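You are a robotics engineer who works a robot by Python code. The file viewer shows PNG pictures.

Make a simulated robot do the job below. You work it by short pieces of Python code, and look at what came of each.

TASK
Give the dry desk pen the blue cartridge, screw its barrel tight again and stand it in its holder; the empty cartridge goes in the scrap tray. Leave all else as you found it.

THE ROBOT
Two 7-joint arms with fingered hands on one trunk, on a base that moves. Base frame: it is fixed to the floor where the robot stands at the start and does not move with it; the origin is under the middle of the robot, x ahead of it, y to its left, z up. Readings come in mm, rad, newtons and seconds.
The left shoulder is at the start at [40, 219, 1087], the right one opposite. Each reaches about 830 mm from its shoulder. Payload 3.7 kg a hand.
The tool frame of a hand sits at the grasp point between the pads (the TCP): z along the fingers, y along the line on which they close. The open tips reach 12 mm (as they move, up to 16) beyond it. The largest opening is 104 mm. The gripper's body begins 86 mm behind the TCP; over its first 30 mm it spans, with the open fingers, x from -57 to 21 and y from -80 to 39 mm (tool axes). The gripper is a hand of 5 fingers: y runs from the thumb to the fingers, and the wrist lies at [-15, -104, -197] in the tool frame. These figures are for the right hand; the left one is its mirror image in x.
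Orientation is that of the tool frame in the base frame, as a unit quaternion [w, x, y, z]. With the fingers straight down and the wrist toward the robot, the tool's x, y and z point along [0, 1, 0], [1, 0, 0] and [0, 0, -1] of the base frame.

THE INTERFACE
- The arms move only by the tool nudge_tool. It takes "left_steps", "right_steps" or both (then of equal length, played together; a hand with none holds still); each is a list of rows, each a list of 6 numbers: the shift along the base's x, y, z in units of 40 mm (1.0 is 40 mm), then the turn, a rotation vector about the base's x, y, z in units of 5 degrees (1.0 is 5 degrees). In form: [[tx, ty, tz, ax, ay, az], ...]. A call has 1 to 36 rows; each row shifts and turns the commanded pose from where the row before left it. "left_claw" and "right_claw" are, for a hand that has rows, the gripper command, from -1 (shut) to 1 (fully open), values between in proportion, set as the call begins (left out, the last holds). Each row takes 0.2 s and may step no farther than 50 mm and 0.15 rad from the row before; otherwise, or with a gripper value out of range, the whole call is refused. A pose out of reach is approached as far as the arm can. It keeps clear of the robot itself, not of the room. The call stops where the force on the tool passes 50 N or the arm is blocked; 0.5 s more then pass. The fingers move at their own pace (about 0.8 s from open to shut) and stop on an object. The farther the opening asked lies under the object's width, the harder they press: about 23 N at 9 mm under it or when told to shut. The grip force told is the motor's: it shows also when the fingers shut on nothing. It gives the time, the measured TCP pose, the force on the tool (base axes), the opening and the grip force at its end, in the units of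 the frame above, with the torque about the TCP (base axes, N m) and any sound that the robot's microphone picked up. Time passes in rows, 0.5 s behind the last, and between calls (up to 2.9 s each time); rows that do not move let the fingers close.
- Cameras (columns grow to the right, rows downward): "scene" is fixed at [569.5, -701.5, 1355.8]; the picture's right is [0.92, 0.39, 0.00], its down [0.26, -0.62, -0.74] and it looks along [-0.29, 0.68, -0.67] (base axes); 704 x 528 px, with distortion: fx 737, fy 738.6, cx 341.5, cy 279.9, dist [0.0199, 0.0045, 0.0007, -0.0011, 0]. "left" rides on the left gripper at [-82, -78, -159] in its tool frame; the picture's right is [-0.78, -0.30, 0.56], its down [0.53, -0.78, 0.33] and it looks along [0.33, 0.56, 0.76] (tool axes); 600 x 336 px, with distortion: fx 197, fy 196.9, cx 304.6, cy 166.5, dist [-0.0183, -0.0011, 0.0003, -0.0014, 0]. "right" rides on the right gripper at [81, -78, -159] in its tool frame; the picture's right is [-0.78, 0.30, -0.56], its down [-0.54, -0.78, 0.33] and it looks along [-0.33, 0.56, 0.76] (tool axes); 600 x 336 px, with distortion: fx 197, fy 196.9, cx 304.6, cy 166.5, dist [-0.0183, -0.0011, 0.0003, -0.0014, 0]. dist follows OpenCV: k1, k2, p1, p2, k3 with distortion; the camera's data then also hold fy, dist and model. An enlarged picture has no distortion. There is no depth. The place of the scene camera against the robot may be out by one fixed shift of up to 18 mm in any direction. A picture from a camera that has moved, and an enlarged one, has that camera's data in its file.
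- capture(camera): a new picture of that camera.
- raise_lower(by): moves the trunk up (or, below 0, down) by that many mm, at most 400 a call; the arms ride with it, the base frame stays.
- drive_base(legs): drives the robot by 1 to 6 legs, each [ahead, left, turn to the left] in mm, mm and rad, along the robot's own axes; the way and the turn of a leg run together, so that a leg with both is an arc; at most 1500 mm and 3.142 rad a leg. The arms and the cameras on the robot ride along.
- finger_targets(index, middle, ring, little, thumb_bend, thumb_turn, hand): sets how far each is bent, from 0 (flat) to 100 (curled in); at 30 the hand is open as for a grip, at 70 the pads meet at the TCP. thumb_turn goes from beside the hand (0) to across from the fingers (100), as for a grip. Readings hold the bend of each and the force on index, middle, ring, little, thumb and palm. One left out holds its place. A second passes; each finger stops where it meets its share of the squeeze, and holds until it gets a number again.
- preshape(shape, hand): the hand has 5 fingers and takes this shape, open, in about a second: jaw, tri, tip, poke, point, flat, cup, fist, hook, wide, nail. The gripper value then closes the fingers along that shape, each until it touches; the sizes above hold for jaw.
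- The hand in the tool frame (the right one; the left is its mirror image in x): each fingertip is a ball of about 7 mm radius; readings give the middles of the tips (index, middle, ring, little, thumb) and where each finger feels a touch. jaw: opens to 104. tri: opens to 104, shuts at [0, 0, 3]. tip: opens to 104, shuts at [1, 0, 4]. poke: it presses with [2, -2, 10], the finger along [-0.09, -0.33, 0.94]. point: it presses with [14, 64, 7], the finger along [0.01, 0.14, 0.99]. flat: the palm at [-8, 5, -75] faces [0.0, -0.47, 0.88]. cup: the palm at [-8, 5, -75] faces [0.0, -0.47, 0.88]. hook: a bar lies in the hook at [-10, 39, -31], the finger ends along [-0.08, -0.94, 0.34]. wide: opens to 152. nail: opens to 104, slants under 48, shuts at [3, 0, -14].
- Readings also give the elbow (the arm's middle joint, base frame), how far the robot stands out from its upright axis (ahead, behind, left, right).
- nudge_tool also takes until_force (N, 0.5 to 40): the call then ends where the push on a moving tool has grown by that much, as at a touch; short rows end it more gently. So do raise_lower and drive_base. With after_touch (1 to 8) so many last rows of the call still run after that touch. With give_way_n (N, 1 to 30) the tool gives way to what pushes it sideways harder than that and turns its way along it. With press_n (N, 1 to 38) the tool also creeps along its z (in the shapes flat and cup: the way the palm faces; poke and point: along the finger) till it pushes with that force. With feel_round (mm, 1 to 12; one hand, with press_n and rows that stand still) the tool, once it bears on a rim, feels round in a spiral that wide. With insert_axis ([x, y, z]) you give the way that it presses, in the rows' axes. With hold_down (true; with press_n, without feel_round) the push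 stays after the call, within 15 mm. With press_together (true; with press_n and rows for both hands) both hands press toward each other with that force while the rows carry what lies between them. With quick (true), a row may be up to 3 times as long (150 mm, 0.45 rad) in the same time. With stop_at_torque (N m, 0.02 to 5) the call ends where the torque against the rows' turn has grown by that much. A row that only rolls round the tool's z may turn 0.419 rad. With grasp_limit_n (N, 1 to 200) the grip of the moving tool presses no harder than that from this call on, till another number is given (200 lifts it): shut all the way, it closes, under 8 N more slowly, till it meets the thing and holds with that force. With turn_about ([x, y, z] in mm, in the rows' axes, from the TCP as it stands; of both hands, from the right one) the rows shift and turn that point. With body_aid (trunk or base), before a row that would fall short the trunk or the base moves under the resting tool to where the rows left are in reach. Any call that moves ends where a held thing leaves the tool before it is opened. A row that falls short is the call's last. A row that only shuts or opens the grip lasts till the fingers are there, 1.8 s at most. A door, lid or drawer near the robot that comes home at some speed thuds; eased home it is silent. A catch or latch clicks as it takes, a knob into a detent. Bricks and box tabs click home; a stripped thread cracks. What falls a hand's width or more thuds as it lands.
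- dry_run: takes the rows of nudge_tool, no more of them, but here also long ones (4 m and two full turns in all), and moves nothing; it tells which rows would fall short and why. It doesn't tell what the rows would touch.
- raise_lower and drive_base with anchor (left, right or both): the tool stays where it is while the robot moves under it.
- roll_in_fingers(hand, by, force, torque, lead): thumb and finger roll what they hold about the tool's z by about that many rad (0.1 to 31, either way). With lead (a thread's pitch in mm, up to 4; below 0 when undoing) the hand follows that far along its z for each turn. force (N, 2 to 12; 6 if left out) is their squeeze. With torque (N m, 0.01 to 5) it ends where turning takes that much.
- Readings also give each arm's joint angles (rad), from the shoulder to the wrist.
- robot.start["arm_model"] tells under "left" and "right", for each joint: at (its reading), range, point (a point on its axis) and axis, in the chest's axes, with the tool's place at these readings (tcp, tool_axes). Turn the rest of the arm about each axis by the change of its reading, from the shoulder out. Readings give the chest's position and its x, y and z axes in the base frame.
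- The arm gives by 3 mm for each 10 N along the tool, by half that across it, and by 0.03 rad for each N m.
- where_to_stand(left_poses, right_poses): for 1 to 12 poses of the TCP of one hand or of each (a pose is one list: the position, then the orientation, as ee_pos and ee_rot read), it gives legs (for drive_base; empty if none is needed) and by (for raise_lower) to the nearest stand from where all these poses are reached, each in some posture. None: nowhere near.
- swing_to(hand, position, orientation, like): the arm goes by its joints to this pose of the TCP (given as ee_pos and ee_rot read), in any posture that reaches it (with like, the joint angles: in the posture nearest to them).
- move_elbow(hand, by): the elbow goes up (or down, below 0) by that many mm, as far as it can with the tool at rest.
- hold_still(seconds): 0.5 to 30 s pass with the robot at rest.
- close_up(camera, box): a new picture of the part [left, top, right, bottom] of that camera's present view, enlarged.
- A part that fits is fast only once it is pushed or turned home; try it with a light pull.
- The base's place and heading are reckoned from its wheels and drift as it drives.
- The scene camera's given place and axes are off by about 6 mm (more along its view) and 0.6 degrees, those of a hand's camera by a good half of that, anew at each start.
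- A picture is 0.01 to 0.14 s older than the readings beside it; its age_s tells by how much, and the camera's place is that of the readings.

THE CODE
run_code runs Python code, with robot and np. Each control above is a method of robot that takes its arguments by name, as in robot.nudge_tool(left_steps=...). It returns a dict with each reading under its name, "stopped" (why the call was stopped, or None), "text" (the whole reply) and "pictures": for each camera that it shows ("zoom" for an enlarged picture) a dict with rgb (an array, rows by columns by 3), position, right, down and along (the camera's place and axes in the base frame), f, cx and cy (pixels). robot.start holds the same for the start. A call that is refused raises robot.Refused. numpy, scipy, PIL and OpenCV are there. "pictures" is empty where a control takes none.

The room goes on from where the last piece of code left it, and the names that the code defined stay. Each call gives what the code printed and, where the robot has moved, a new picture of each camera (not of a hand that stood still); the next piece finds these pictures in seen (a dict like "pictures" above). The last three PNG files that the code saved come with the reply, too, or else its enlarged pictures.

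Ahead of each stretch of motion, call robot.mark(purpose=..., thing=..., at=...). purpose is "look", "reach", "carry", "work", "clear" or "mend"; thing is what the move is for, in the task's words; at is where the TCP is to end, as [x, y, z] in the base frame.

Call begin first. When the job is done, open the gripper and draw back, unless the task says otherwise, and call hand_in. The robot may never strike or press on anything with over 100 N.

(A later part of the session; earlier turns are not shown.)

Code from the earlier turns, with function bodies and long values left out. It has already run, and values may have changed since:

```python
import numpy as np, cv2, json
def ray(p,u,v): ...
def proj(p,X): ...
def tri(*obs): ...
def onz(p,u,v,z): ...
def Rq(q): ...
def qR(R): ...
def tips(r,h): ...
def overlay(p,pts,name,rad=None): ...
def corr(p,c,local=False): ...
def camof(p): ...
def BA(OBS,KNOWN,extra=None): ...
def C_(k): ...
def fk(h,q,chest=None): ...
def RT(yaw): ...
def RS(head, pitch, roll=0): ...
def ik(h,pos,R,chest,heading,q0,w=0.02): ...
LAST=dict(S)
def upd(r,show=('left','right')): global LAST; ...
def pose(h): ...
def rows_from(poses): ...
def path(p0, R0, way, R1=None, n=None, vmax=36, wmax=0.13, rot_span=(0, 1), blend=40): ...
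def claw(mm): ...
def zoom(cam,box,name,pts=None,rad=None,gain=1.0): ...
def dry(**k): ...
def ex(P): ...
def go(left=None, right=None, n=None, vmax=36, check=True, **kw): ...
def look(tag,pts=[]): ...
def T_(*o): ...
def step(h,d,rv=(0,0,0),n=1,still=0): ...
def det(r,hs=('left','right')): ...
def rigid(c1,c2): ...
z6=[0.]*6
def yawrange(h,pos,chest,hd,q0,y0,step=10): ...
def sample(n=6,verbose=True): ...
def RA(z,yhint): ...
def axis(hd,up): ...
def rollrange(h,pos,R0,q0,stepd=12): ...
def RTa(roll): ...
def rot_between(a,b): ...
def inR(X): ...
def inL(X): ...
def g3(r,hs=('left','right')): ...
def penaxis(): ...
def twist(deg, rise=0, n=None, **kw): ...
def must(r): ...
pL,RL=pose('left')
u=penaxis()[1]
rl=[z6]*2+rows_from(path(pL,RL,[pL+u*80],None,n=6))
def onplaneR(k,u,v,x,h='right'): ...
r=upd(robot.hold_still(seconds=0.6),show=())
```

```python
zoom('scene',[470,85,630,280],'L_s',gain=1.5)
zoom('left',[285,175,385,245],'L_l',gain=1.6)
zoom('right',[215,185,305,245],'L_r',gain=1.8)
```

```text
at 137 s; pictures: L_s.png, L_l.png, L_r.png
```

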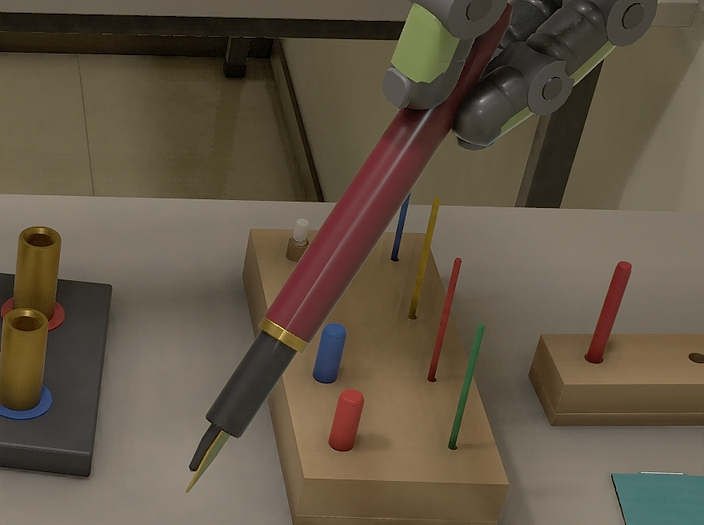

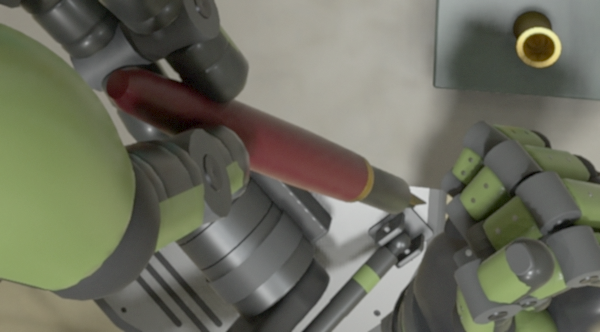

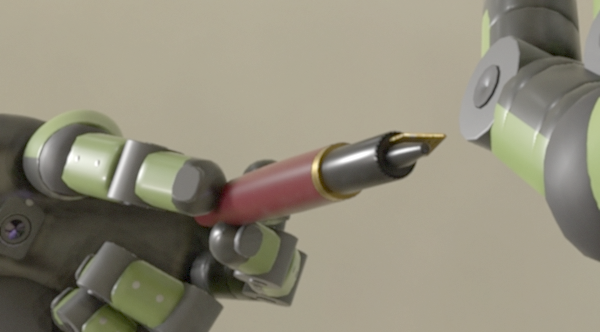

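```python
M={}
for n,o in dict(ring=[('L_s',280,339),('L_r',337,171),('L_l',364,180)],end=[('L_s',223,426),('L_r',397,154),('L_l',402,195)],nib=[('L_s',187,491),('L_r',446,136),('L_l',425,203)],top=[('L_l',117,88),('L_s',503,6)]).items():
    X,e=T_(*o);M[n]=X;print(n,X,e,inL(X))
pL,RL=pose('left');pR,RR=pose('right')
uL=inL(M['end'])-inL(M['top']);uL/=np.linalg.norm(uL);ringL=inL(M['ring']);print(uL)
aR=np.array([1,0,0])*np.cos(np.radians(15))-np.array([0,-0.3,0.954])*np.sin(np.radians(15));aR/=np.linalg.norm(aR)
cC=np.array([11.5,5.0,-26.5])
R0=RS(62,0);RSc=rot_between(R0.apply(aR),np.array([0,0,1.]))*R0
W=np.array([495,-295,880.])
pSc=W-RSc.apply(cC)
nW=RSc.apply([0.25,-0.29,0.92]);nW[2]=0;nW/=np.linalg.norm(nW);print('n',nW,pSc)
def Lpose(ringW,yaw):
    R_=RT(yaw);R_=rot_between(R_.apply(uL),np.array([0,0,-1.]))*R_
    return np.array(ringW)-R_.apply(ringL),R_
zW=RSc.apply([0,0,1]);zW[2]=0;zW/=np.linalg.norm(zW)
pT,RTc=Lpose(W+[0,0,3.5]+zW*52,-62)
print(pT,np.degrees((RTc*RL.inv()).magnitude()),np.degrees((RSc*RR.inv()).magnitude()))
PL=path(pL,RL,[pT+[10,15,40],pT],RTc,n=22)
PR=path(pR,RR,[pSc],RSc,n=15);PR=PR+[PR[-1]]*7
rl,rr=rows_from(PL),rows_from(PR)
print(max(np.linalg.norm(x[3:]) for x in rl)*5*np.pi/180,max(np.linalg.norm(x[3:]) for x in rr)*5*np.pi/180,dry(left_steps=rl,right_steps=rr))
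for (a_,Ra),(b_,Rb) in list(zip(PL,PR))[::3]:
    print(Rb.inv().apply(a_+Ra.apply(inL(M['nib']))-b_).round(),end=' ')
print(dry(left_steps=rl+step('l',[0,0,0],(0,0,150),n=10)))
```

```text
ring [ 510.1 -271.9 1040.4] [0.4, 1.6, 2.0] [-3.3 -5.9 76. ]
end [ 502.1 -285.5 1018.9] [0.7, 0.5, 1.1] [ -4.5  -6.6 102.6]
nib [ 497.1 -295.4 1003.4] [0.2, 0.5, 0.4] [ -6.1  -6.8 121.6]
top [ 540.2 -217.7 1113.7] [0.2, 0.2] [  3.    2.9 -19.4]
[-0.061 -0.077  0.995]
n [0.182 0.983 0.   ] [ 502.315 -273.078  861.96 ]
[ 518.657 -249.965  959.788] 122.91256559301982 64.36674895002275
0.13001387646495152 0.0998588175984448 ['every row is in reach']
[-4.  3. 42.] [ 6. -1. 42.] [23. -9. 34.] [ 30. -15.  25.] [ 34. -14.  16.] [19. -9. 22.] [-5. -1. 31.] [-16.   5.  33.] ['every row is in reach']
at 137 s; pictures: scene
```

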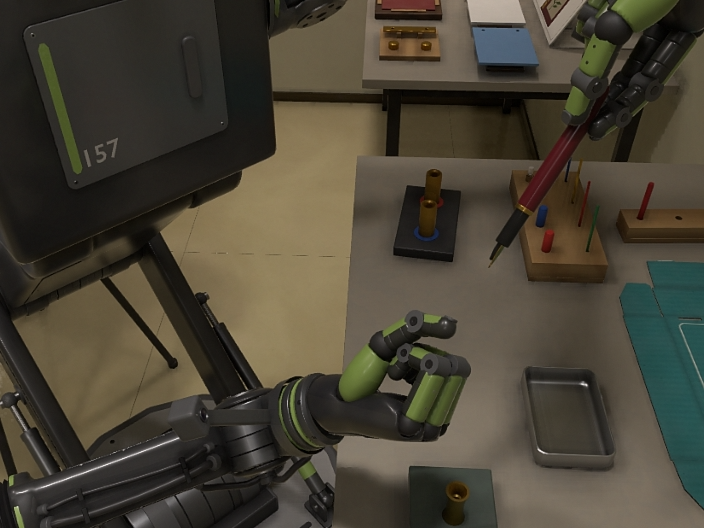

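```python
robot.mark(purpose='carry',thing='pen section to the right thumb clamp',at=[float(v) for v in pT])
r=must(upd(robot.nudge_tool(left_steps=rl,right_steps=rr)))
r=upd(robot.finger_targets(thumb_bend=62,hand='right'));g3(r);print(r['right_bend'],r['right_joint angles'],r['left_joint angles'])
zoom('scene',[410,270,550,420],'N_s',gain=1.6)
zoom('left',[290,165,410,255],'N_l',gain=1.6)
zoom('right',[180,80,350,250],'N_r',gain=1.8)
```

```text
left t 141.5 pos [516.6, -250.4, 957.0] F [0.1, 0.6, -1.2] T [-0.01, 0.01, -0.03] gap 3.5 grip 8.9 ff [9.1, 8.9, 0.0, 0.1, 7.1, 0.0]
right t 141.5 pos [501.9, -272.9, 862.7] F [0.4, 0.1, 0.2] T [0.01, 0.01, -0.01] gap 37.4 grip 0.0 ff [0.0, 0.0, 0.0, 0.1, 0.0, 0.0]
left t 142.8 pos [516.8, -250.5, 956.6] F [0.7, 0.0, -0.3] T [0.01, 0.0, 0.01] gap 4.1 grip 8.2 ff [9.1, 8.7, 0.0, 0.0, 7.0, 0.1]
right t 142.8 pos [501.9, -272.8, 862.7] F [0.2, -1.0, 0.1] T [-0.02, 0.0, 0.03] gap 41.9 grip 0.0 ff [0.1, 0.1, 0.0, 0.0, 0.0, 0.0]
left tips [-7.7, 6.7, 3.9] [9.2, 5.7, 3.9] [0.9, -10.3, 2.1] touch [[-5.1, 4.6, 3.9], [6.5, 3.9, 3.7], None, None, [0.7, -5.5, 3.8]] ff [9.1, 8.7, 0.0, 0.0, 7.0, 0.1] grip 8.2
right tips [6.3, -5.8, -57.8] [-9.9, -6.1, -57.1] [2.1, -9.6, -1.8] touch None ff [0.1, 0.1, 0.0, 0.0, 0.0, 0.0] grip 0.0
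[100.0, 100.0, 100.0, 100.0, 44.0, 98.0] [1.047, 0.553, -1.71, 2.059, 2.628, 0.702, -0.188] [1.995, 1.035, -1.796, 2.306, -1.836, 0.998, -2.389]
at 143 s; pictures: scene, right, left, N_s.png, N_l.png, N_r.png
```

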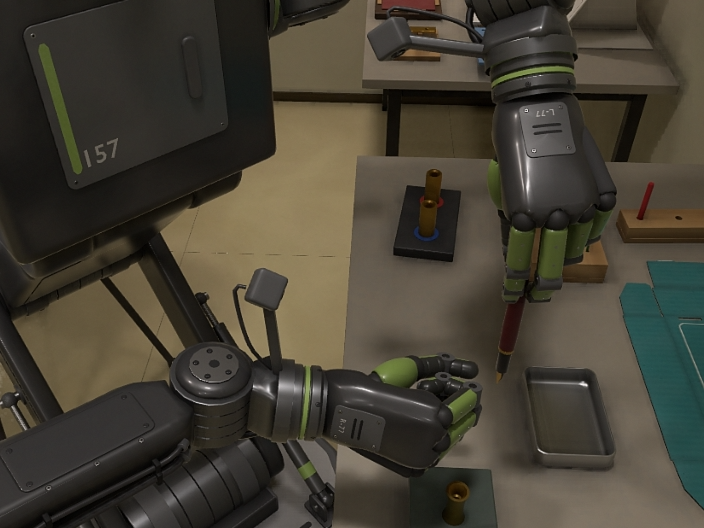

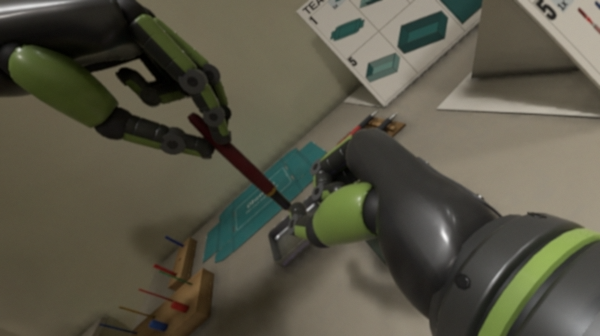

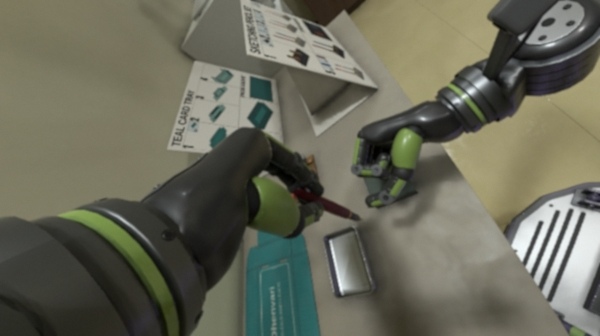

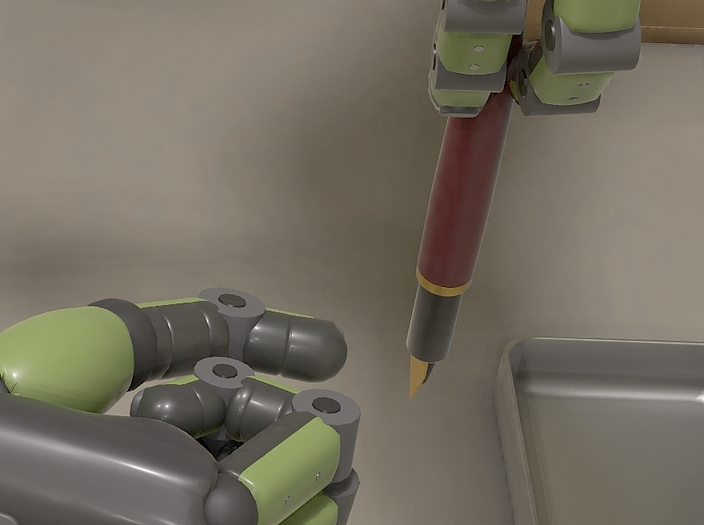

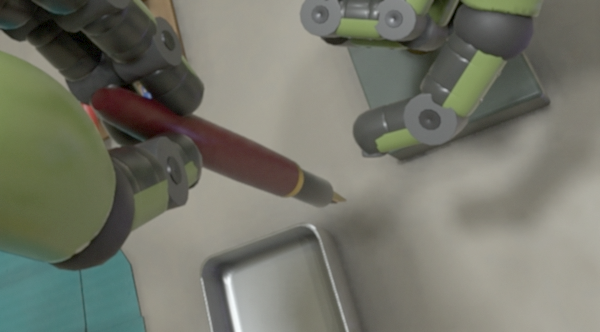

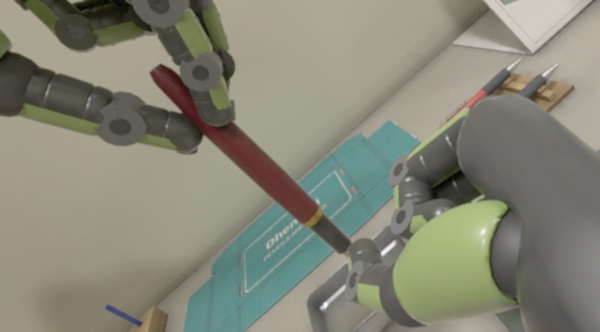

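```python
for n,o in dict(ring=[('N_s',441,282),('N_r',316,221),('N_l',294,181)],end=[('N_s',425,348),('N_r',344,249),('N_l',325,194)],nib=[('N_s',411,398),('N_l',347,202)],top=[('N_l',103,98),('N_r',156,69)],
   PIP=[('N_s',326,405),('N_r',399,168),('N_l',320,15)],DIP=[('N_s',224,371),('N_r',401,217),('N_l',395,18)],thIP=[('N_s',232,300),('N_r',355,277),('N_l',430,119)],thtip=[('N_s',313,349),('N_l',376,132)]).items():
    X,e=T_(*o);M[n]=X;print(n,X,e,'R',inR(X),'L',inL(X))
```

```text
ring [ 516.6 -248.8  878.2] [0.4, 0.2, 0.2] R [21.9  3.1 23.3] L [-4.  -7.4 78. ]
end [ 516.4 -248.2  853.3] [0.2, 0.6, 0.5] R [-2.   0.8 30. ] L [ -5.4  -9.9 102.7]
nib [ 516.2 -248.7  834.6] [0.3, 0.3] R [-20.1  -0.5  34.2] L [ -7.  -11.  121.3]
top [ 516.5 -251.8  978.9] [0.2, 0.2] R [118.3  11.9  -4.7] L [  0.5   2.7 -22.2]
PIP [ 503.3 -306.   887.8] [0.9, 1.2, 0.9] R [ 15.7  18.3 -33.9] L [-42.1  37.5  69.4]
DIP [ 478.  -302.1  883.8] [0.7, 0.8, 0.7] R [ 11.5  -6.1 -41.3] L [-62.8  21.9  71. ]
thIP [ 471.3 -270.4  872.9] [0.8, 1.0, 0.6] R [  8.8 -27.4 -14.7] L [-54.4 -10.   80.1]
thtip [ 492.6 -268.8  864. ] [0.5, 0.5] R [  1.8 -10.   -1.2] L [-35.4  -2.1  90.7]
at 143 s; pictures: none, as the robot has not moved
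```

```python
pL,RL=pose('left');pR,RR=pose('right')
d1=pR+RR.apply([18.5,8.5,-2])-M['ring'];d2=pR+RR.apply([15.0,4.8,-27.0])-M['ring']
robot.mark(purpose='carry',thing='pen section into the right thumb clamp',at=[float(v) for v in pL+d2])
r=upd(robot.nudge_tool(left_steps=rows_from(path(pL,RL,[pL+d1,pL+d2],None,n=7,blend=12))));g3(r)
zoom('scene',[410,320,510,420],'O_s',gain=1.7)
zoom('left',[315,180,385,240],'O_l',gain=1.7)
zoom('right',[285,150,365,225],'O_r',gain=1.9)
```

```text
left t 144.7 pos [494.2, -296.4, 963.1] F [-0.3, 0.3, -0.6] T [-0.01, -0.03, 0.02] gap 3.8 grip 8.9 ff [8.6, 7.9, 0.0, 0.0, 6.6, 0.0]
right t 144.7 pos [501.8, -273.0, 862.8] F [-0.3, 0.3, -0.6] T [-0.02, -0.01, -0.02] gap 42.5 grip 0.1 ff [0.1, 0.0, 0.1, 0.1, 0.0, 0.0]
left tips [-7.7, 6.7, 3.9] [9.2, 5.7, 3.9] [0.4, -9.9, 2.6] touch [[-5.0, 4.7, 3.9], [7.0, 3.6, 3.7], None, None, [-0.5, -4.5, 3.2]] ff [8.6, 7.9, 0.0, 0.0, 6.6, 0.0] grip 8.9
right tips [6.3, -5.8, -57.8] [-9.9, -6.1, -57.1] [1.1, -12.7, -1.0] touch None ff [0.1, 0.0, 0.1, 0.1, 0.0, 0.0] grip 0.1
at 145 s; pictures: scene, left, O_s.png, O_l.png, O_r.png
```

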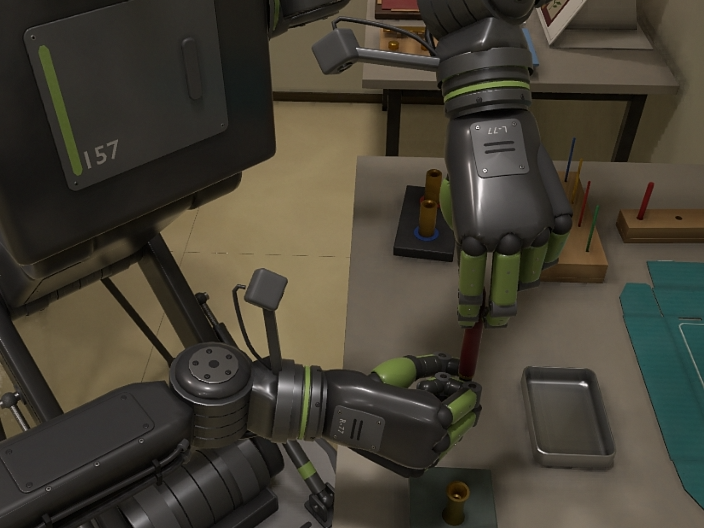

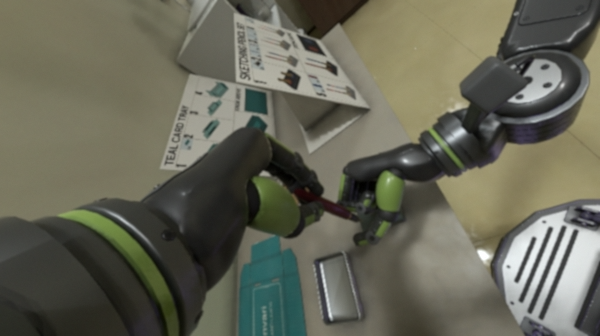

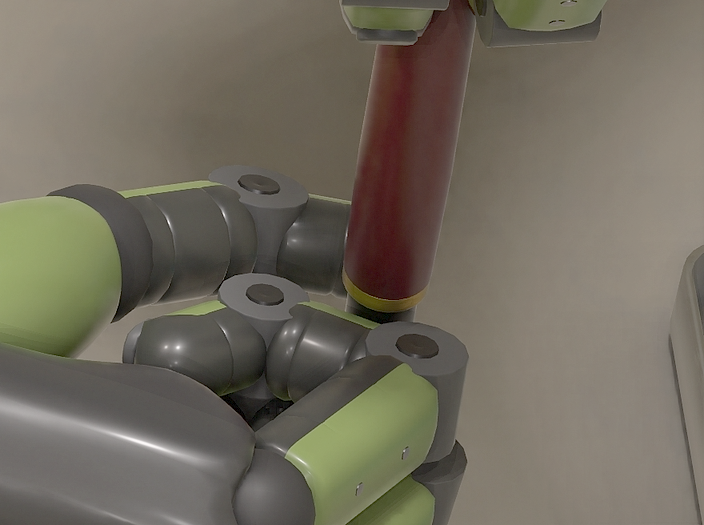

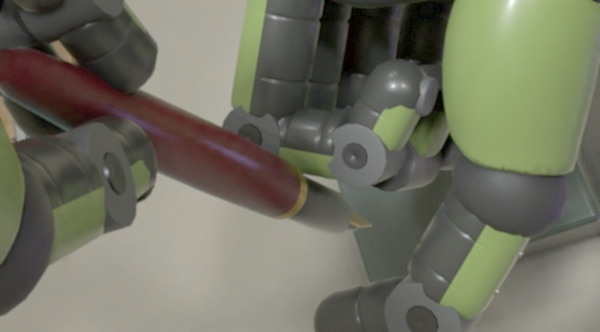

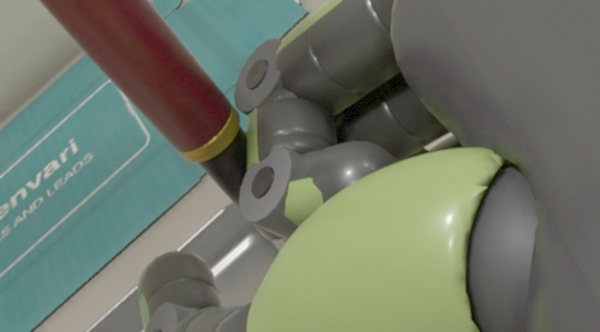

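```python
X,e=T_(('O_s',385,293),('O_l',293,195),('O_r',214,141));print(inR(X),e)
d=pose('right')[1].apply(np.array([15.0,4.8,-28.0])-inR(X));print(d)
robot.mark(purpose='work',thing='clamp the pen section',at=[502,-273,863])
r=must(upd(robot.nudge_tool(left_steps=step('l',d),right_steps=[z6],grasp_limit_n=18)))
r=upd(robot.finger_targets(thumb_bend=92,hand='right'));g3(r);print(r['right_bend'])
m0,r=sample(2);g3(r)
zoom('scene',[410,320,510,420],'P_s',gain=1.7)
zoom('left',[315,180,385,240],'P_l',gain=1.7)
zoom('right',[285,150,365,225],'P_r',gain=1.9)
```

```text
[ 14.4   4.4 -25.7] [0.3, 1.0, 1.0]
[-0.677 -1.984  1.189]
left t 145.5 pos [493.1, -297.9, 964.9] F [0.7, 0.6, -0.1] T [0.02, 0.0, 0.0] gap 2.0 grip 12.8 ff [11.1, 11.0, 0.0, 0.0, 11.3, 0.0]
right t 145.5 pos [501.8, -273.1, 862.8] F [0.6, -0.6, 0.2] T [0.0, -0.02, -0.02] gap 42.5 grip 0.2 ff [0.4, 0.0, 0.1, 0.0, 0.0, 0.1]
left t 146.7 pos [494.0, -296.1, 965.5] F [0.3, -0.4, 2.1] T [0.02, -0.07, 0.0] gap 2.2 grip 12.8 ff [11.1, 13.6, 0.0, 0.0, 11.4, 0.0]
right t 146.7 pos [501.5, -273.0, 862.3] F [-0.4, 0.7, -3.0] T [0.07, -0.01, -0.02] gap 39.0 grip 2.6 ff [0.1, 0.1, 0.0, 0.1, 5.2, 0.1]
left tips [-8.6, 6.3, 3.5] [9.2, 5.7, 3.9] [-0.3, -9.7, 3.6] touch [[-5.2, 3.8, 3.5], [5.1, 3.0, 8.2], None, None, [0.0, -4.9, 3.0]] ff [11.1, 13.6, 0.0, 0.0, 11.4, 0.0] grip 12.8
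right tips [6.4, -4.2, -57.9] [-9.9, -6.1, -57.1] [7.2, 13.2, -6.9] touch [None, None, None, None, [5.5, 5.3, -18.9]] ff [0.1, 0.1, 0.0, 0.1, 5.2, 0.1] grip 2.6
[100.0, 100.0, 100.0, 100.0, 87.0, 95.0]
TL [-0.025 -0.1    0.   ] TR [ 0.055 -0.04  -0.01 ] FL [0.9 0.2 1.5] FR [-1.2  0.  -1.9] grip [12.9 12.9] [0.9 1. ] sdT 0.017
left tips [-9.8, 5.6, 2.9] [9.2, 5.7, 3.9] [0.5, -11.1, 2.1] touch [[-5.7, 3.2, 3.8], [4.4, 3.2, 9.3], None, None, [-0.2, -5.5, 2.9]] ff [7.9, 10.4, 0.1, 0.0, 11.4, 0.0] grip 12.9
right tips [5.8, -1.6, -57.7] [-9.9, -6.1, -57.1] [7.9, 13.9, -5.9] touch [None, None, None, None, [5.5, 6.2, -19.1]] ff [0.0, 0.0, 0.0, 0.1, 1.9, 0.0] grip 1.0
at 148 s; pictures: scene, right, P_s.png, P_l.png, P_r.png
```

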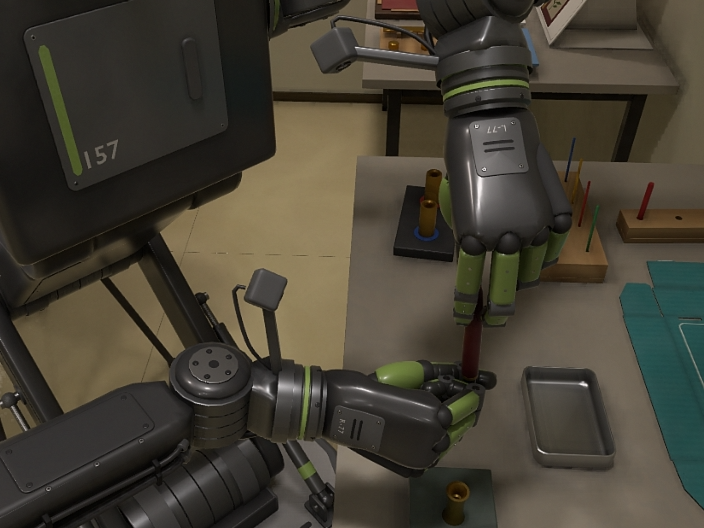

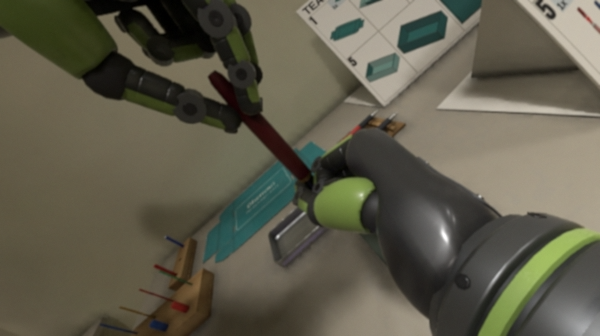

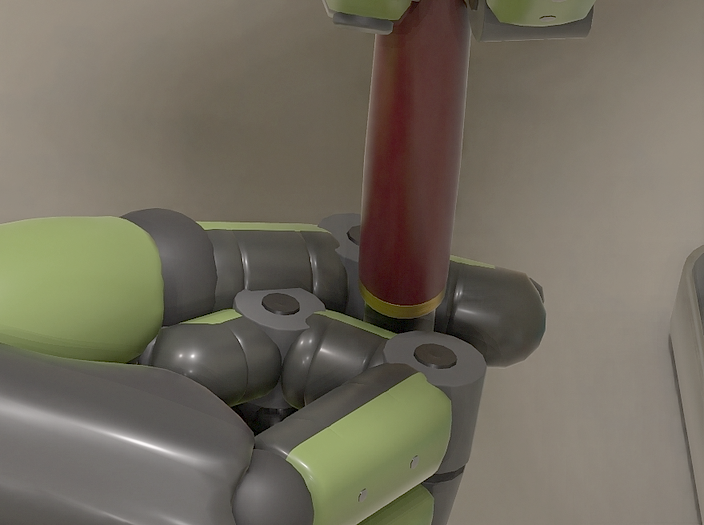

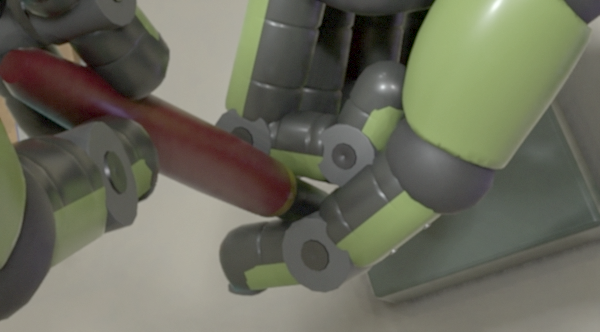

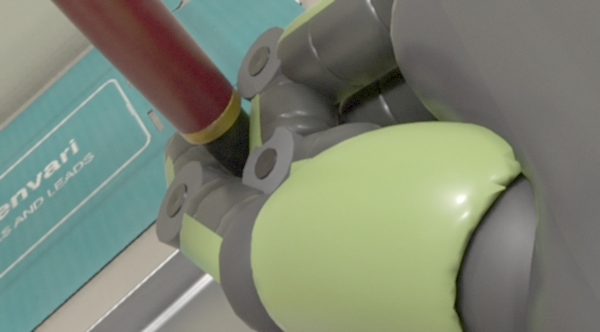

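```python
r=upd(robot.finger_targets(thumb_bend=100,hand='right'));g3(r,('right',));print(r['right_bend'])
m0,r=sample(2);g3(r,('right',))
zoom('scene',[410,320,510,420],'Q_s',gain=1.7)
zoom('left',[315,180,385,240],'Q_l',gain=1.7)
zoom('right',[285,150,365,225],'Q_r',gain=1.9)
```

```text
left t 148.6 pos [493.9, -296.2, 965.1] F [1.5, -0.9, 1.4] T [-0.02, -0.09, 0.03] gap 2.7 grip 12.4 ff [8.2, 10.3, 0.0, 0.0, 11.3, 0.0]
right t 148.6 pos [501.6, -272.9, 862.6] F [-0.9, -0.3, -0.8] T [0.04, -0.03, -0.02] gap 38.6 grip 2.2 ff [0.0, 0.0, 0.0, 0.0, 4.2, 0.0]
right tips [6.3, -2.6, -59.3] [-9.9, -6.1, -57.1] [10.1, 15.8, -7.8] touch [None, None, None, None, [8.5, 6.2, -19.8]] ff [0.0, 0.0, 0.0, 0.0, 4.2, 0.0] grip 2.2
[100.0, 100.0, 100.0, 100.0, 91.0, 93.0]
TL [ 0.005 -0.125  0.   ] TR [ 0.035 -0.045 -0.005] FL [ 1.  -0.1  1.8] FR [-1.  -0.1 -2.1] grip [14.5 18.2] [2.9 3.2] sdT 0.024
right tips [5.8, -2.2, -57.6] [-9.9, -6.1, -57.1] [10.5, 15.2, -8.3] touch [None, None, None, None, [9.0, 6.6, -19.7]] ff [0.0, 0.0, 0.0, 0.0, 5.2, 0.0] grip 3.2
at 150 s; pictures: scene, Q_s.png, Q_l.png, Q_r.png
```

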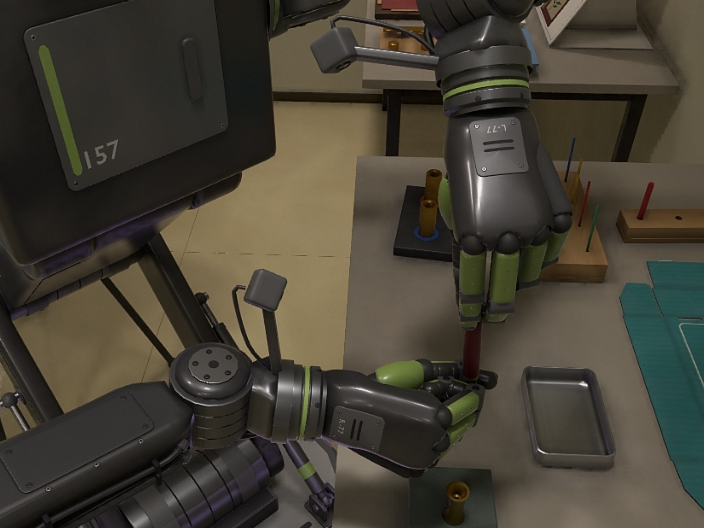

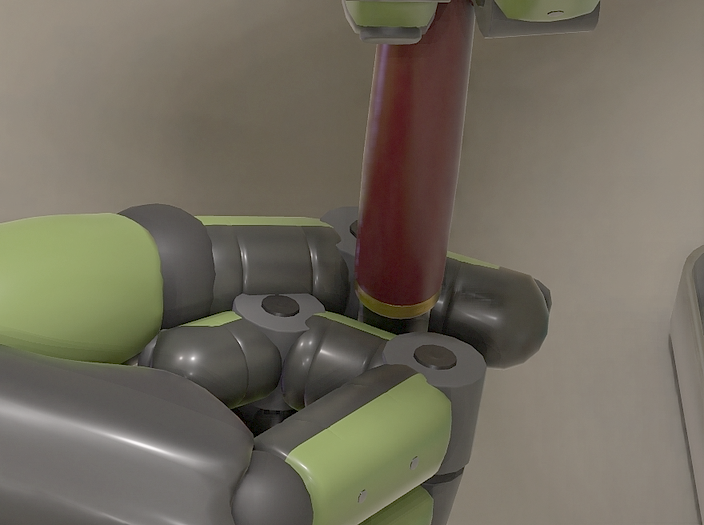

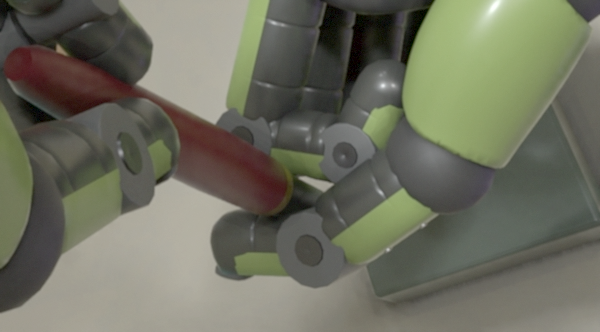

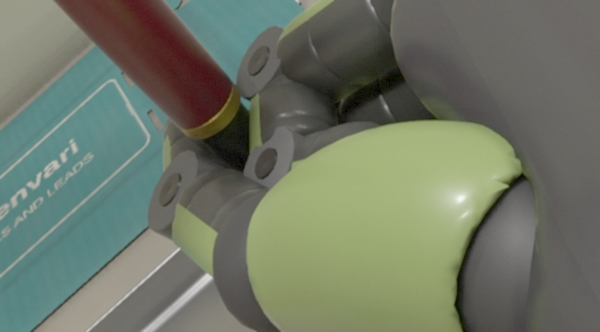

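```python
g3(r);print(r['left_bend'])
zoom('right',[195,85,295,175],'Q_r2',gain=1.9)
zoom('left',[275,165,355,235],'Q_l2',gain=1.7)
```

```text
left tips [-6.7, 7.8, 4.9] [9.8, 4.3, 2.8] [-1.7, -9.9, 1.6] touch [[-3.8, 6.5, 5.4], [6.0, 1.5, 9.5], None, None, [-0.5, -5.5, 3.1]] ff [29.8, 32.8, 0.0, 0.0, 17.1, 0.0] grip 18.2
right tips [5.8, -2.2, -57.6] [-9.9, -6.1, -57.1] [10.5, 15.2, -8.3] touch [None, None, None, None, [9.0, 6.6, -19.7]] ff [0.0, 0.0, 0.0, 0.0, 5.2, 0.0] grip 3.2
[68.0, 71.0, 100.0, 100.0, 68.0, 100.0]
at 150 s; pictures: Q_r2.png, Q_l2.png
```

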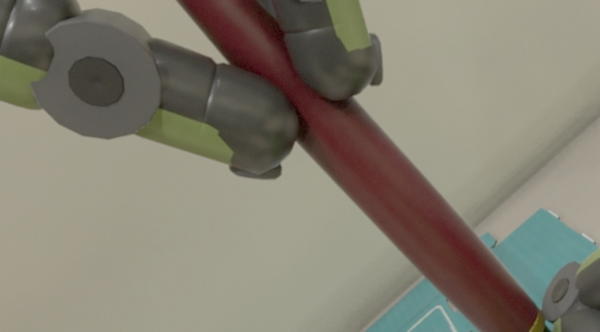

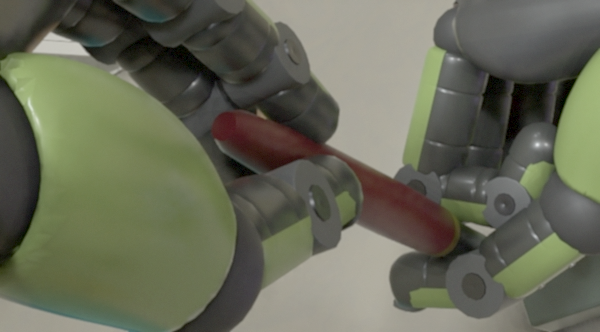

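```python
r=upd(robot.nudge_tool(left_steps=[z6],grasp_limit_n=12));g3(r,('left',))
r=upd(robot.finger_targets(thumb_bend=100,thumb_turn=82,hand='right'));g3(r);print(r['right_bend'])
m0,r=sample(2);g3(r)
zoom('scene',[410,320,510,420],'R_s',gain=1.7)
zoom('left',[315,180,385,240],'R_l',gain=1.7)
zoom('right',[285,150,365,225],'R_r',gain=1.9)
```

```text
left t 150.6 pos [493.8, -296.1, 965.3] F [0.8, -1.0, 1.6] T [0.02, -0.06, -0.01] gap 2.0 grip 8.8 ff [7.5, 10.0, 0.0, 0.1, 9.7, 0.1]
right t 150.6 pos [501.7, -273.1, 862.6] F [0.3, -0.1, -2.3] T [0.04, -0.03, 0.0] gap 37.4 grip 2.7 ff [0.0, 0.0, 0.1, 0.1, 5.0, 0.0]
left tips [-9.7, 7.5, 3.8] [8.4, 3.1, 3.1] [-4.7, -8.8, 1.9] touch [[-5.7, 5.8, 5.1], [6.0, 1.9, 7.9], None, None, [-1.7, -3.8, 2.8]] ff [7.5, 10.0, 0.0, 0.1, 9.7, 0.1] grip 8.8
left t 152.0 pos [494.6, -297.8, 967.3] F [0.5, -1.3, 3.6] T [-0.02, -0.1, -0.03] gap 2.7 grip 11.7 ff [10.9, 15.1, 0.0, 0.1, 10.4, 0.1]
right t 152.0 pos [502.7, -273.0, 862.1] F [-1.3, 0.9, -0.2] T [-0.01, 0.0, -0.04] gap 38.8 grip 15.3 ff [16.2, 0.0, 0.0, 0.0, 15.0, 0.0]
left tips [-10.7, 9.1, 4.5] [9.5, 4.1, 2.6] [-4.0, -7.9, 2.1] touch [[-5.9, 6.3, 4.5], [5.9, 3.4, 8.1], None, None, [-3.0, -2.8, 2.9]] ff [10.9, 15.1, 0.0, 0.1, 10.4, 0.1] grip 11.7
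right tips [5.5, -4.3, -58.5] [-9.9, -6.1, -57.1] [22.9, 18.9, -11.6] touch [[10.7, 9.8, -31.1], None, None, None, [20.1, 8.3, -23.7]] ff [16.2, 0.0, 0.0, 0.0, 15.0, 0.0] grip 15.3
[100.0, 100.0, 100.0, 100.0, 95.0, 83.0]
TL [-0.025 -0.08   0.   ] TR [ 0.    -0.005 -0.005] FL [ 0.8 -0.8  3.9] FR [-1.1  1.2 -0.1] grip [12.1 11.9] [13.7 13.6] sdT 0.018
left tips [-10.7, 9.1, 4.5] [9.5, 4.1, 2.6] [-4.0, -7.9, 2.1] touch [[-6.1, 7.2, 5.4], [6.2, 2.4, 7.9], None, None, [-2.8, -2.6, 2.4]] ff [10.7, 14.8, 0.0, 0.1, 10.2, 0.1] grip 11.9
right tips [5.5, -4.3, -58.5] [-9.9, -6.1, -57.1] [22.8, 19.5, -11.6] touch [[11.2, 10.9, -30.9], None, None, None, [20.2, 8.2, -23.2]] ff [14.3, 0.0, 0.0, 0.1, 13.0, 0.1] grip 13.6
at 153 s; pictures: scene, R_s.png, R_l.png, R_r.png
```

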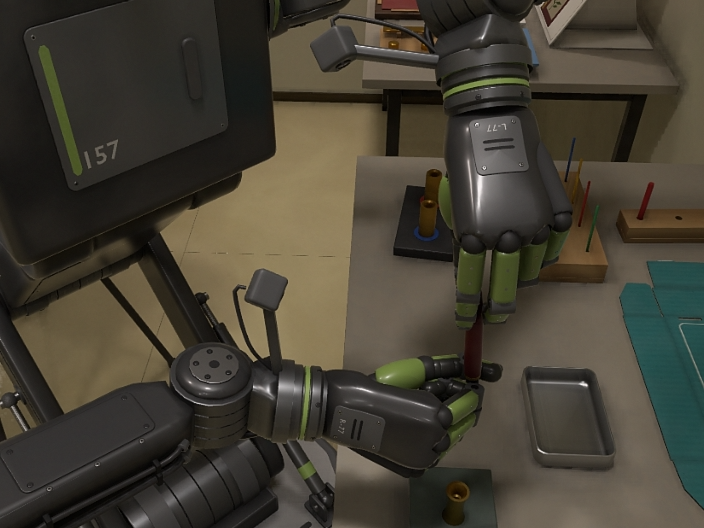

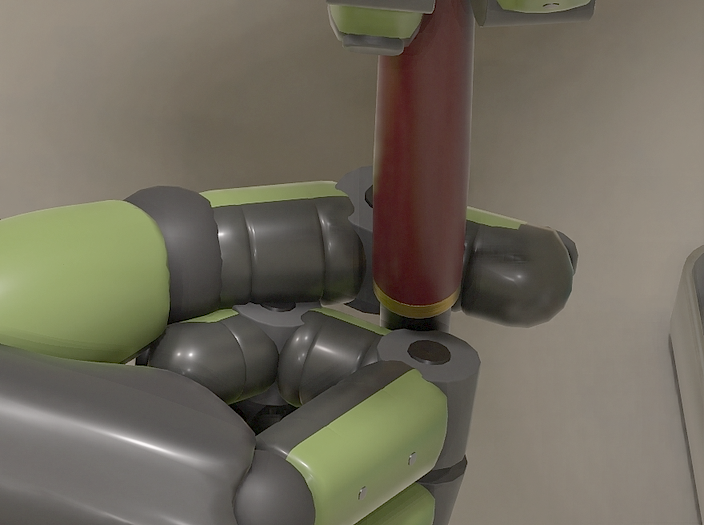

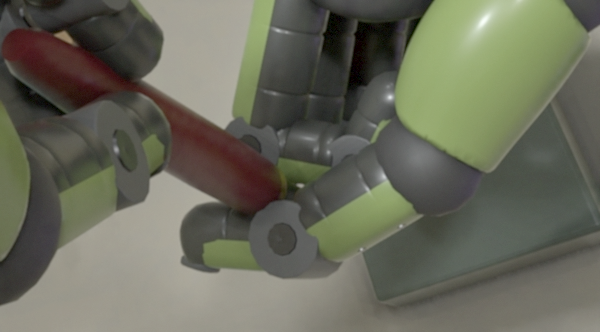

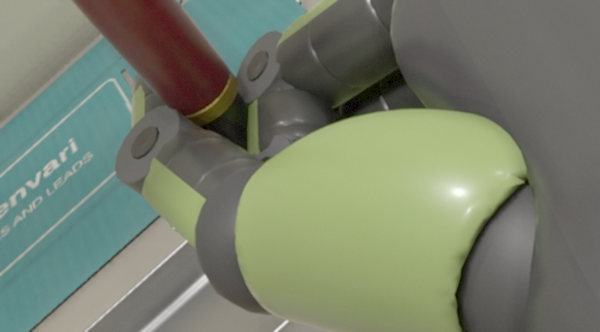

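```python
X,e=T_(('R_s',417,297),('R_r',213,101));print('ring',inR(X),e)
r=upd(robot.finger_targets(thumb_bend=80,thumb_turn=87,hand='right'));g3(r);print(r['right_bend'])
zoom('scene',[410,320,510,420],'S_s',gain=1.7)
zoom('left',[315,180,385,240],'S_l',gain=1.7)
zoom('right',[285,150,365,225],'S_r',gain=1.9)
```

```text
ring [ 19.4  10.5 -28.1] [0.1, 0.1]
left t 153.9 pos [493.4, -297.8, 964.8] F [0.4, 0.2, -1.5] T [-0.01, 0.0, -0.04] gap 1.5 grip 8.3 ff [8.7, 10.0, 0.1, 0.1, 7.0, 0.1]
right t 153.9 pos [502.3, -272.7, 862.5] F [0.3, 0.2, -0.2] T [0.02, 0.0, 0.03] gap 44.8 grip 0.1 ff [0.0, 0.0, 0.0, 0.1, 0.1, 0.0]
left tips [-9.5, 8.8, 4.8] [9.8, 2.5, 2.8] [-4.0, -7.9, 2.1] touch [[-6.3, 5.3, 5.3], [5.6, 3.1, 6.0], None, None, [-2.2, -2.8, 2.8]] ff [8.7, 10.0, 0.1, 0.1, 7.0, 0.1] grip 8.3
right tips [5.8, -3.2, -58.4] [-9.9, -6.1, -57.1] [15.7, 0.0, 1.2] touch None ff [0.0, 0.0, 0.0, 0.1, 0.1, 0.0] grip 0.1
[100.0, 100.0, 100.0, 100.0, 84.0, 88.0]
at 154 s; pictures: scene, right, S_s.png, S_l.png, S_r.png
```

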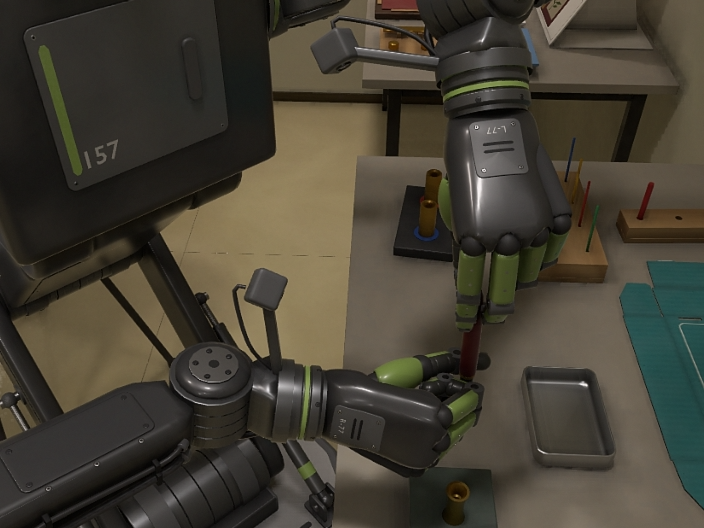

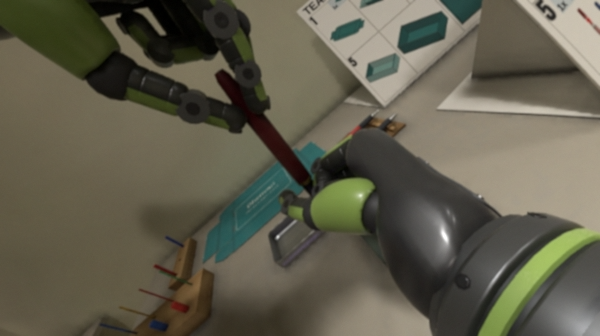

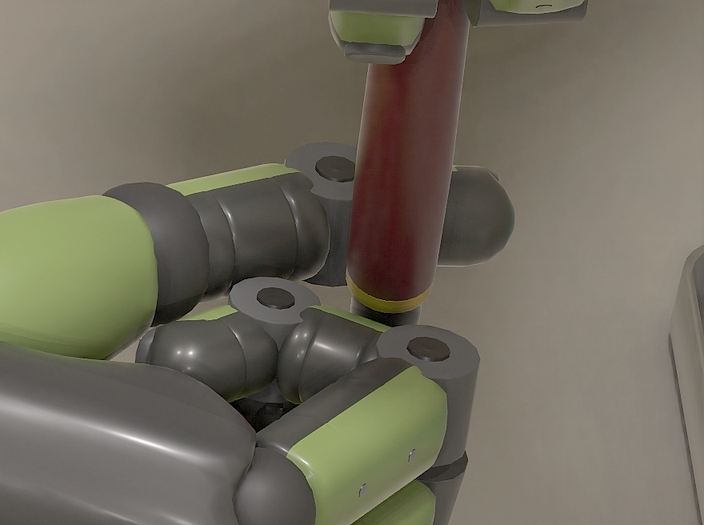

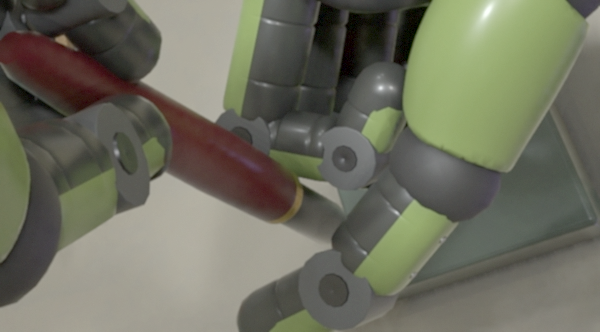

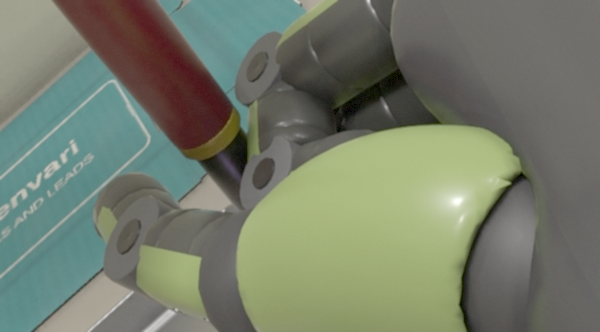

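```python
X,e=T_(('S_s',389,293),('S_l',287,197),('S_r',215,139));print(inR(X),e)
d=pose('right')[1].apply(np.array([19.5,3.0,-28.3])-inR(X));print(d)
r=must(upd(robot.nudge_tool(left_steps=step('l',d))))
r=upd(robot.finger_targets(thumb_bend=100,thumb_turn=87,hand='right'));g3(r);print(r['right_bend'])
m0,r=sample(2);g3(r)
zoom('scene',[410,320,510,420],'T_s',gain=1.7)
zoom('left',[315,180,385,240],'T_l',gain=1.7)
zoom('right',[285,150,365,225],'T_r',gain=1.9)
```

```text
[ 15.1   5.5 -28. ] [0.7, 0.2, 0.5]
[-2.124  2.028  4.132]
left t 154.5 pos [492.7, -294.6, 967.4] F [0.3, -0.2, 0.2] T [-0.02, 0.01, -0.02] gap 1.5 grip 8.6 ff [8.4, 9.7, 0.0, 0.1, 6.9, 0.0]
right t 154.5 pos [502.2, -272.6, 862.3] F [0.2, -0.6, 0.3] T [-0.01, -0.01, -0.02] gap 43.3 grip 0.0 ff [0.0, 0.0, 0.0, 0.0, 0.1, 0.0]
left t 155.4 pos [492.7, -294.5, 967.6] F [-0.1, -0.9, 0.8] T [-0.03, -0.04, -0.02] gap 1.5 grip 8.6 ff [9.0, 10.3, 0.1, 0.0, 6.3, 0.0]
right t 155.4 pos [502.2, -272.3, 862.0] F [0.0, 0.8, 0.1] T [-0.08, -0.03, -0.01] gap 36.9 grip 19.8 ff [23.1, 0.0, 0.0, 0.0, 16.1, 0.2]
left tips [-9.5, 8.8, 4.8] [9.8, 2.5, 2.8] [-4.0, -7.9, 2.1] touch [[-6.5, 5.7, 4.6], [6.1, 4.0, 6.5], None, None, [-2.2, -3.4, 3.5]] ff [9.0, 10.3, 0.1, 0.0, 6.3, 0.0] grip 8.6
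right tips [6.1, -2.8, -59.3] [-9.9, -6.1, -57.1] [17.7, 19.1, -13.0] touch [[10.0, 5.0, -33.8], None, None, None, [15.8, 6.3, -22.6]] ff [23.1, 0.0, 0.0, 0.0, 16.1, 0.2] grip 19.8
[100.0, 100.0, 100.0, 100.0, 91.0, 87.0]
TL [-0.02 -0.01 -0.01] TR [-0.055 -0.02   0.005] FL [ 0.3 -1.   0.6] FR [-0.1  1.   0. ] grip [8.6 7.7] [20.8 21.2] sdT 0.015
left tips [-9.5, 8.8, 4.8] [9.8, 2.5, 2.8] [-4.0, -7.9, 2.1] touch [[-5.9, 6.7, 4.6], [6.2, 2.5, 6.9], None, None, [-1.7, -3.0, 3.2]] ff [9.0, 10.3, 0.0, 0.0, 6.3, 0.1] grip 7.7
right tips [6.1, -2.8, -59.3] [-9.9, -6.1, -57.1] [17.7, 19.1, -13.0] touch [[10.2, 4.7, -34.2], None, None, None, [15.1, 6.1, -23.5]] ff [24.4, 0.0, 0.0, 0.1, 18.0, 0.0] grip 21.2
at 156 s; pictures: scene, right, left, T_s.png, T_l.png, T_r.png
```

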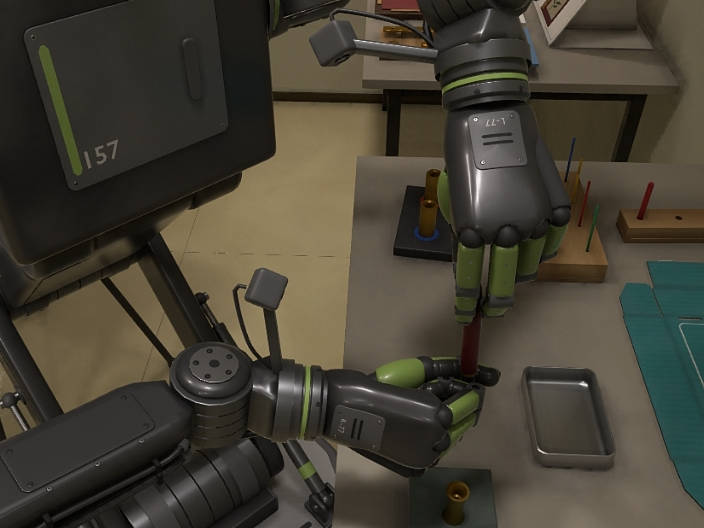

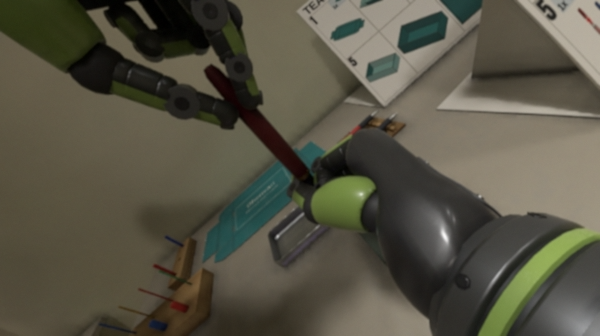

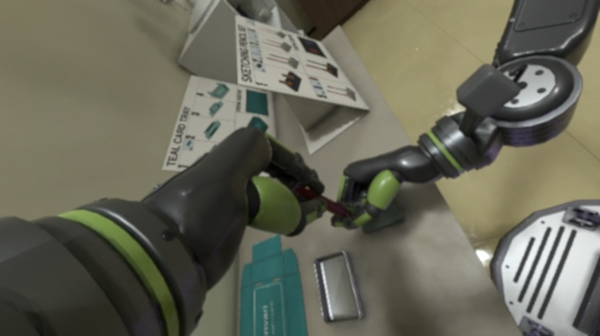

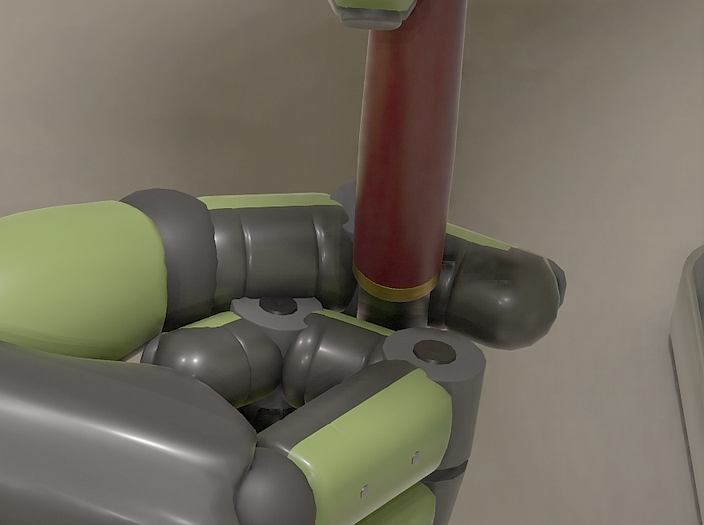

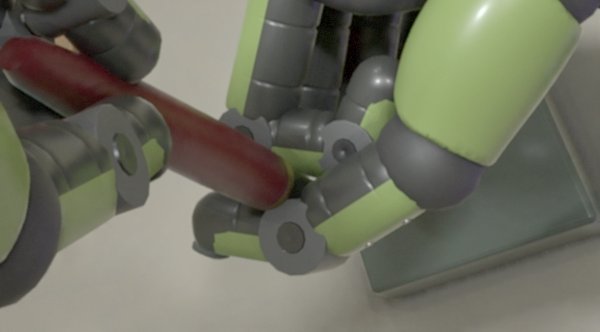

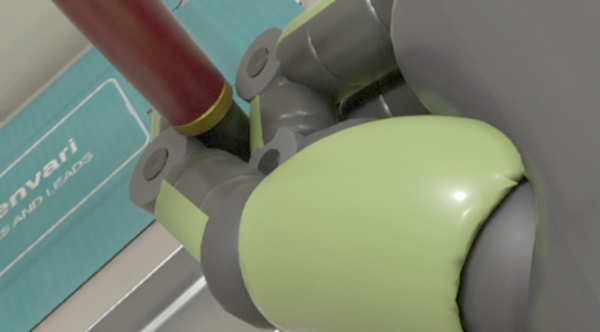

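```python
cL=np.array([-0.5,1.5,3.5]);cR=np.array([12.7,5.4,-28.8])
print(penaxis())
robot.mark(purpose='work',thing='unscrew the barrel',at=[493,-295,968])
r=twist(25,n=5);g3(r)
m1,r=sample(4);u=penaxis()[1]
def axT(m):
    a_,u=penaxis();pL,_=pose('left');pR,_=pose('right')
    return round(float((m[0:3]+np.cross((pL-a_)/1000,m[6:9]))@u),3),round(float((m[3:6]+np.cross((pR-a_)/1000,m[9:12]))@u),3)
print('axial T L,R',axT(m0),axT(m1));g3(r)
zoom('scene',[435,345,495,400],'U_s',gain=1.8)
zoom('left',[315,180,385,240],'U_l',gain=1.7)
zoom('right',[285,150,365,225],'U_r',gain=1.9)
```

```text
(array([ 493.275, -296.195,  964.202]), array([-0.015, -0.001,  1.   ]))
left t 158.0 pos [490.9, -297.6, 968.8] F [0.2, -0.6, 1.0] T [0.04, -0.06, -0.05] gap 0.1 grip 11.9 ff [11.9, 14.0, 0.0, 0.0, 7.2, 0.1]
right t 158.0 pos [502.2, -272.6, 862.0] F [-0.5, 0.4, -0.3] T [-0.05, -0.06, 0.04] gap 36.2 grip 21.3 ff [24.3, 0.1, 0.0, 0.0, 18.2, 0.0]
left tips [-10.4, 8.6, 4.8] [8.6, 4.0, 2.5] [-1.9, -8.4, 3.2] touch [[-5.9, 5.6, 5.3], [6.0, 3.0, 7.5], None, None, [-0.5, -3.3, 2.6]] ff [11.9, 14.0, 0.0, 0.0, 7.2, 0.1] grip 11.9
right tips [6.4, -1.6, -59.0] [-9.9, -6.1, -57.1] [17.7, 19.1, -13.0] touch [[9.9, 6.2, -32.8], None, None, None, [14.4, 6.2, -22.9]] ff [24.3, 0.1, 0.0, 0.0, 18.2, 0.0] grip 21.3
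TL [ 0.035 -0.078 -0.05 ] TR [-0.018 -0.025  0.02 ] FL [ 0.9 -0.1  2. ] FR [-0.8  0.3  0. ] grip [12.1 12.  12.1 12.2] [20.6 20.7 20.8 20.8] sdT 0.013
axial T L,R (-0.009, 0.015) (-0.051, 0.041)
left tips [-10.4, 8.6, 4.8] [8.6, 4.0, 2.5] [-3.5, -7.9, 2.2] touch [[-6.9, 6.2, 5.5], [5.1, 2.9, 8.3], None, None, [-0.5, -3.0, 3.3]] ff [15.4, 18.7, 0.0, 0.0, 10.7, 0.1] grip 12.2
right tips [6.4, -1.6, -59.0] [-9.9, -6.1, -57.1] [17.7, 19.1, -13.0] touch [[9.5, 6.1, -32.9], None, None, None, [15.3, 5.8, -23.6]] ff [24.3, 0.0, 0.1, 0.0, 17.6, 0.0] grip 20.8
at 160 s; pictures: scene, left, U_s.png, U_l.png, U_r.png
```

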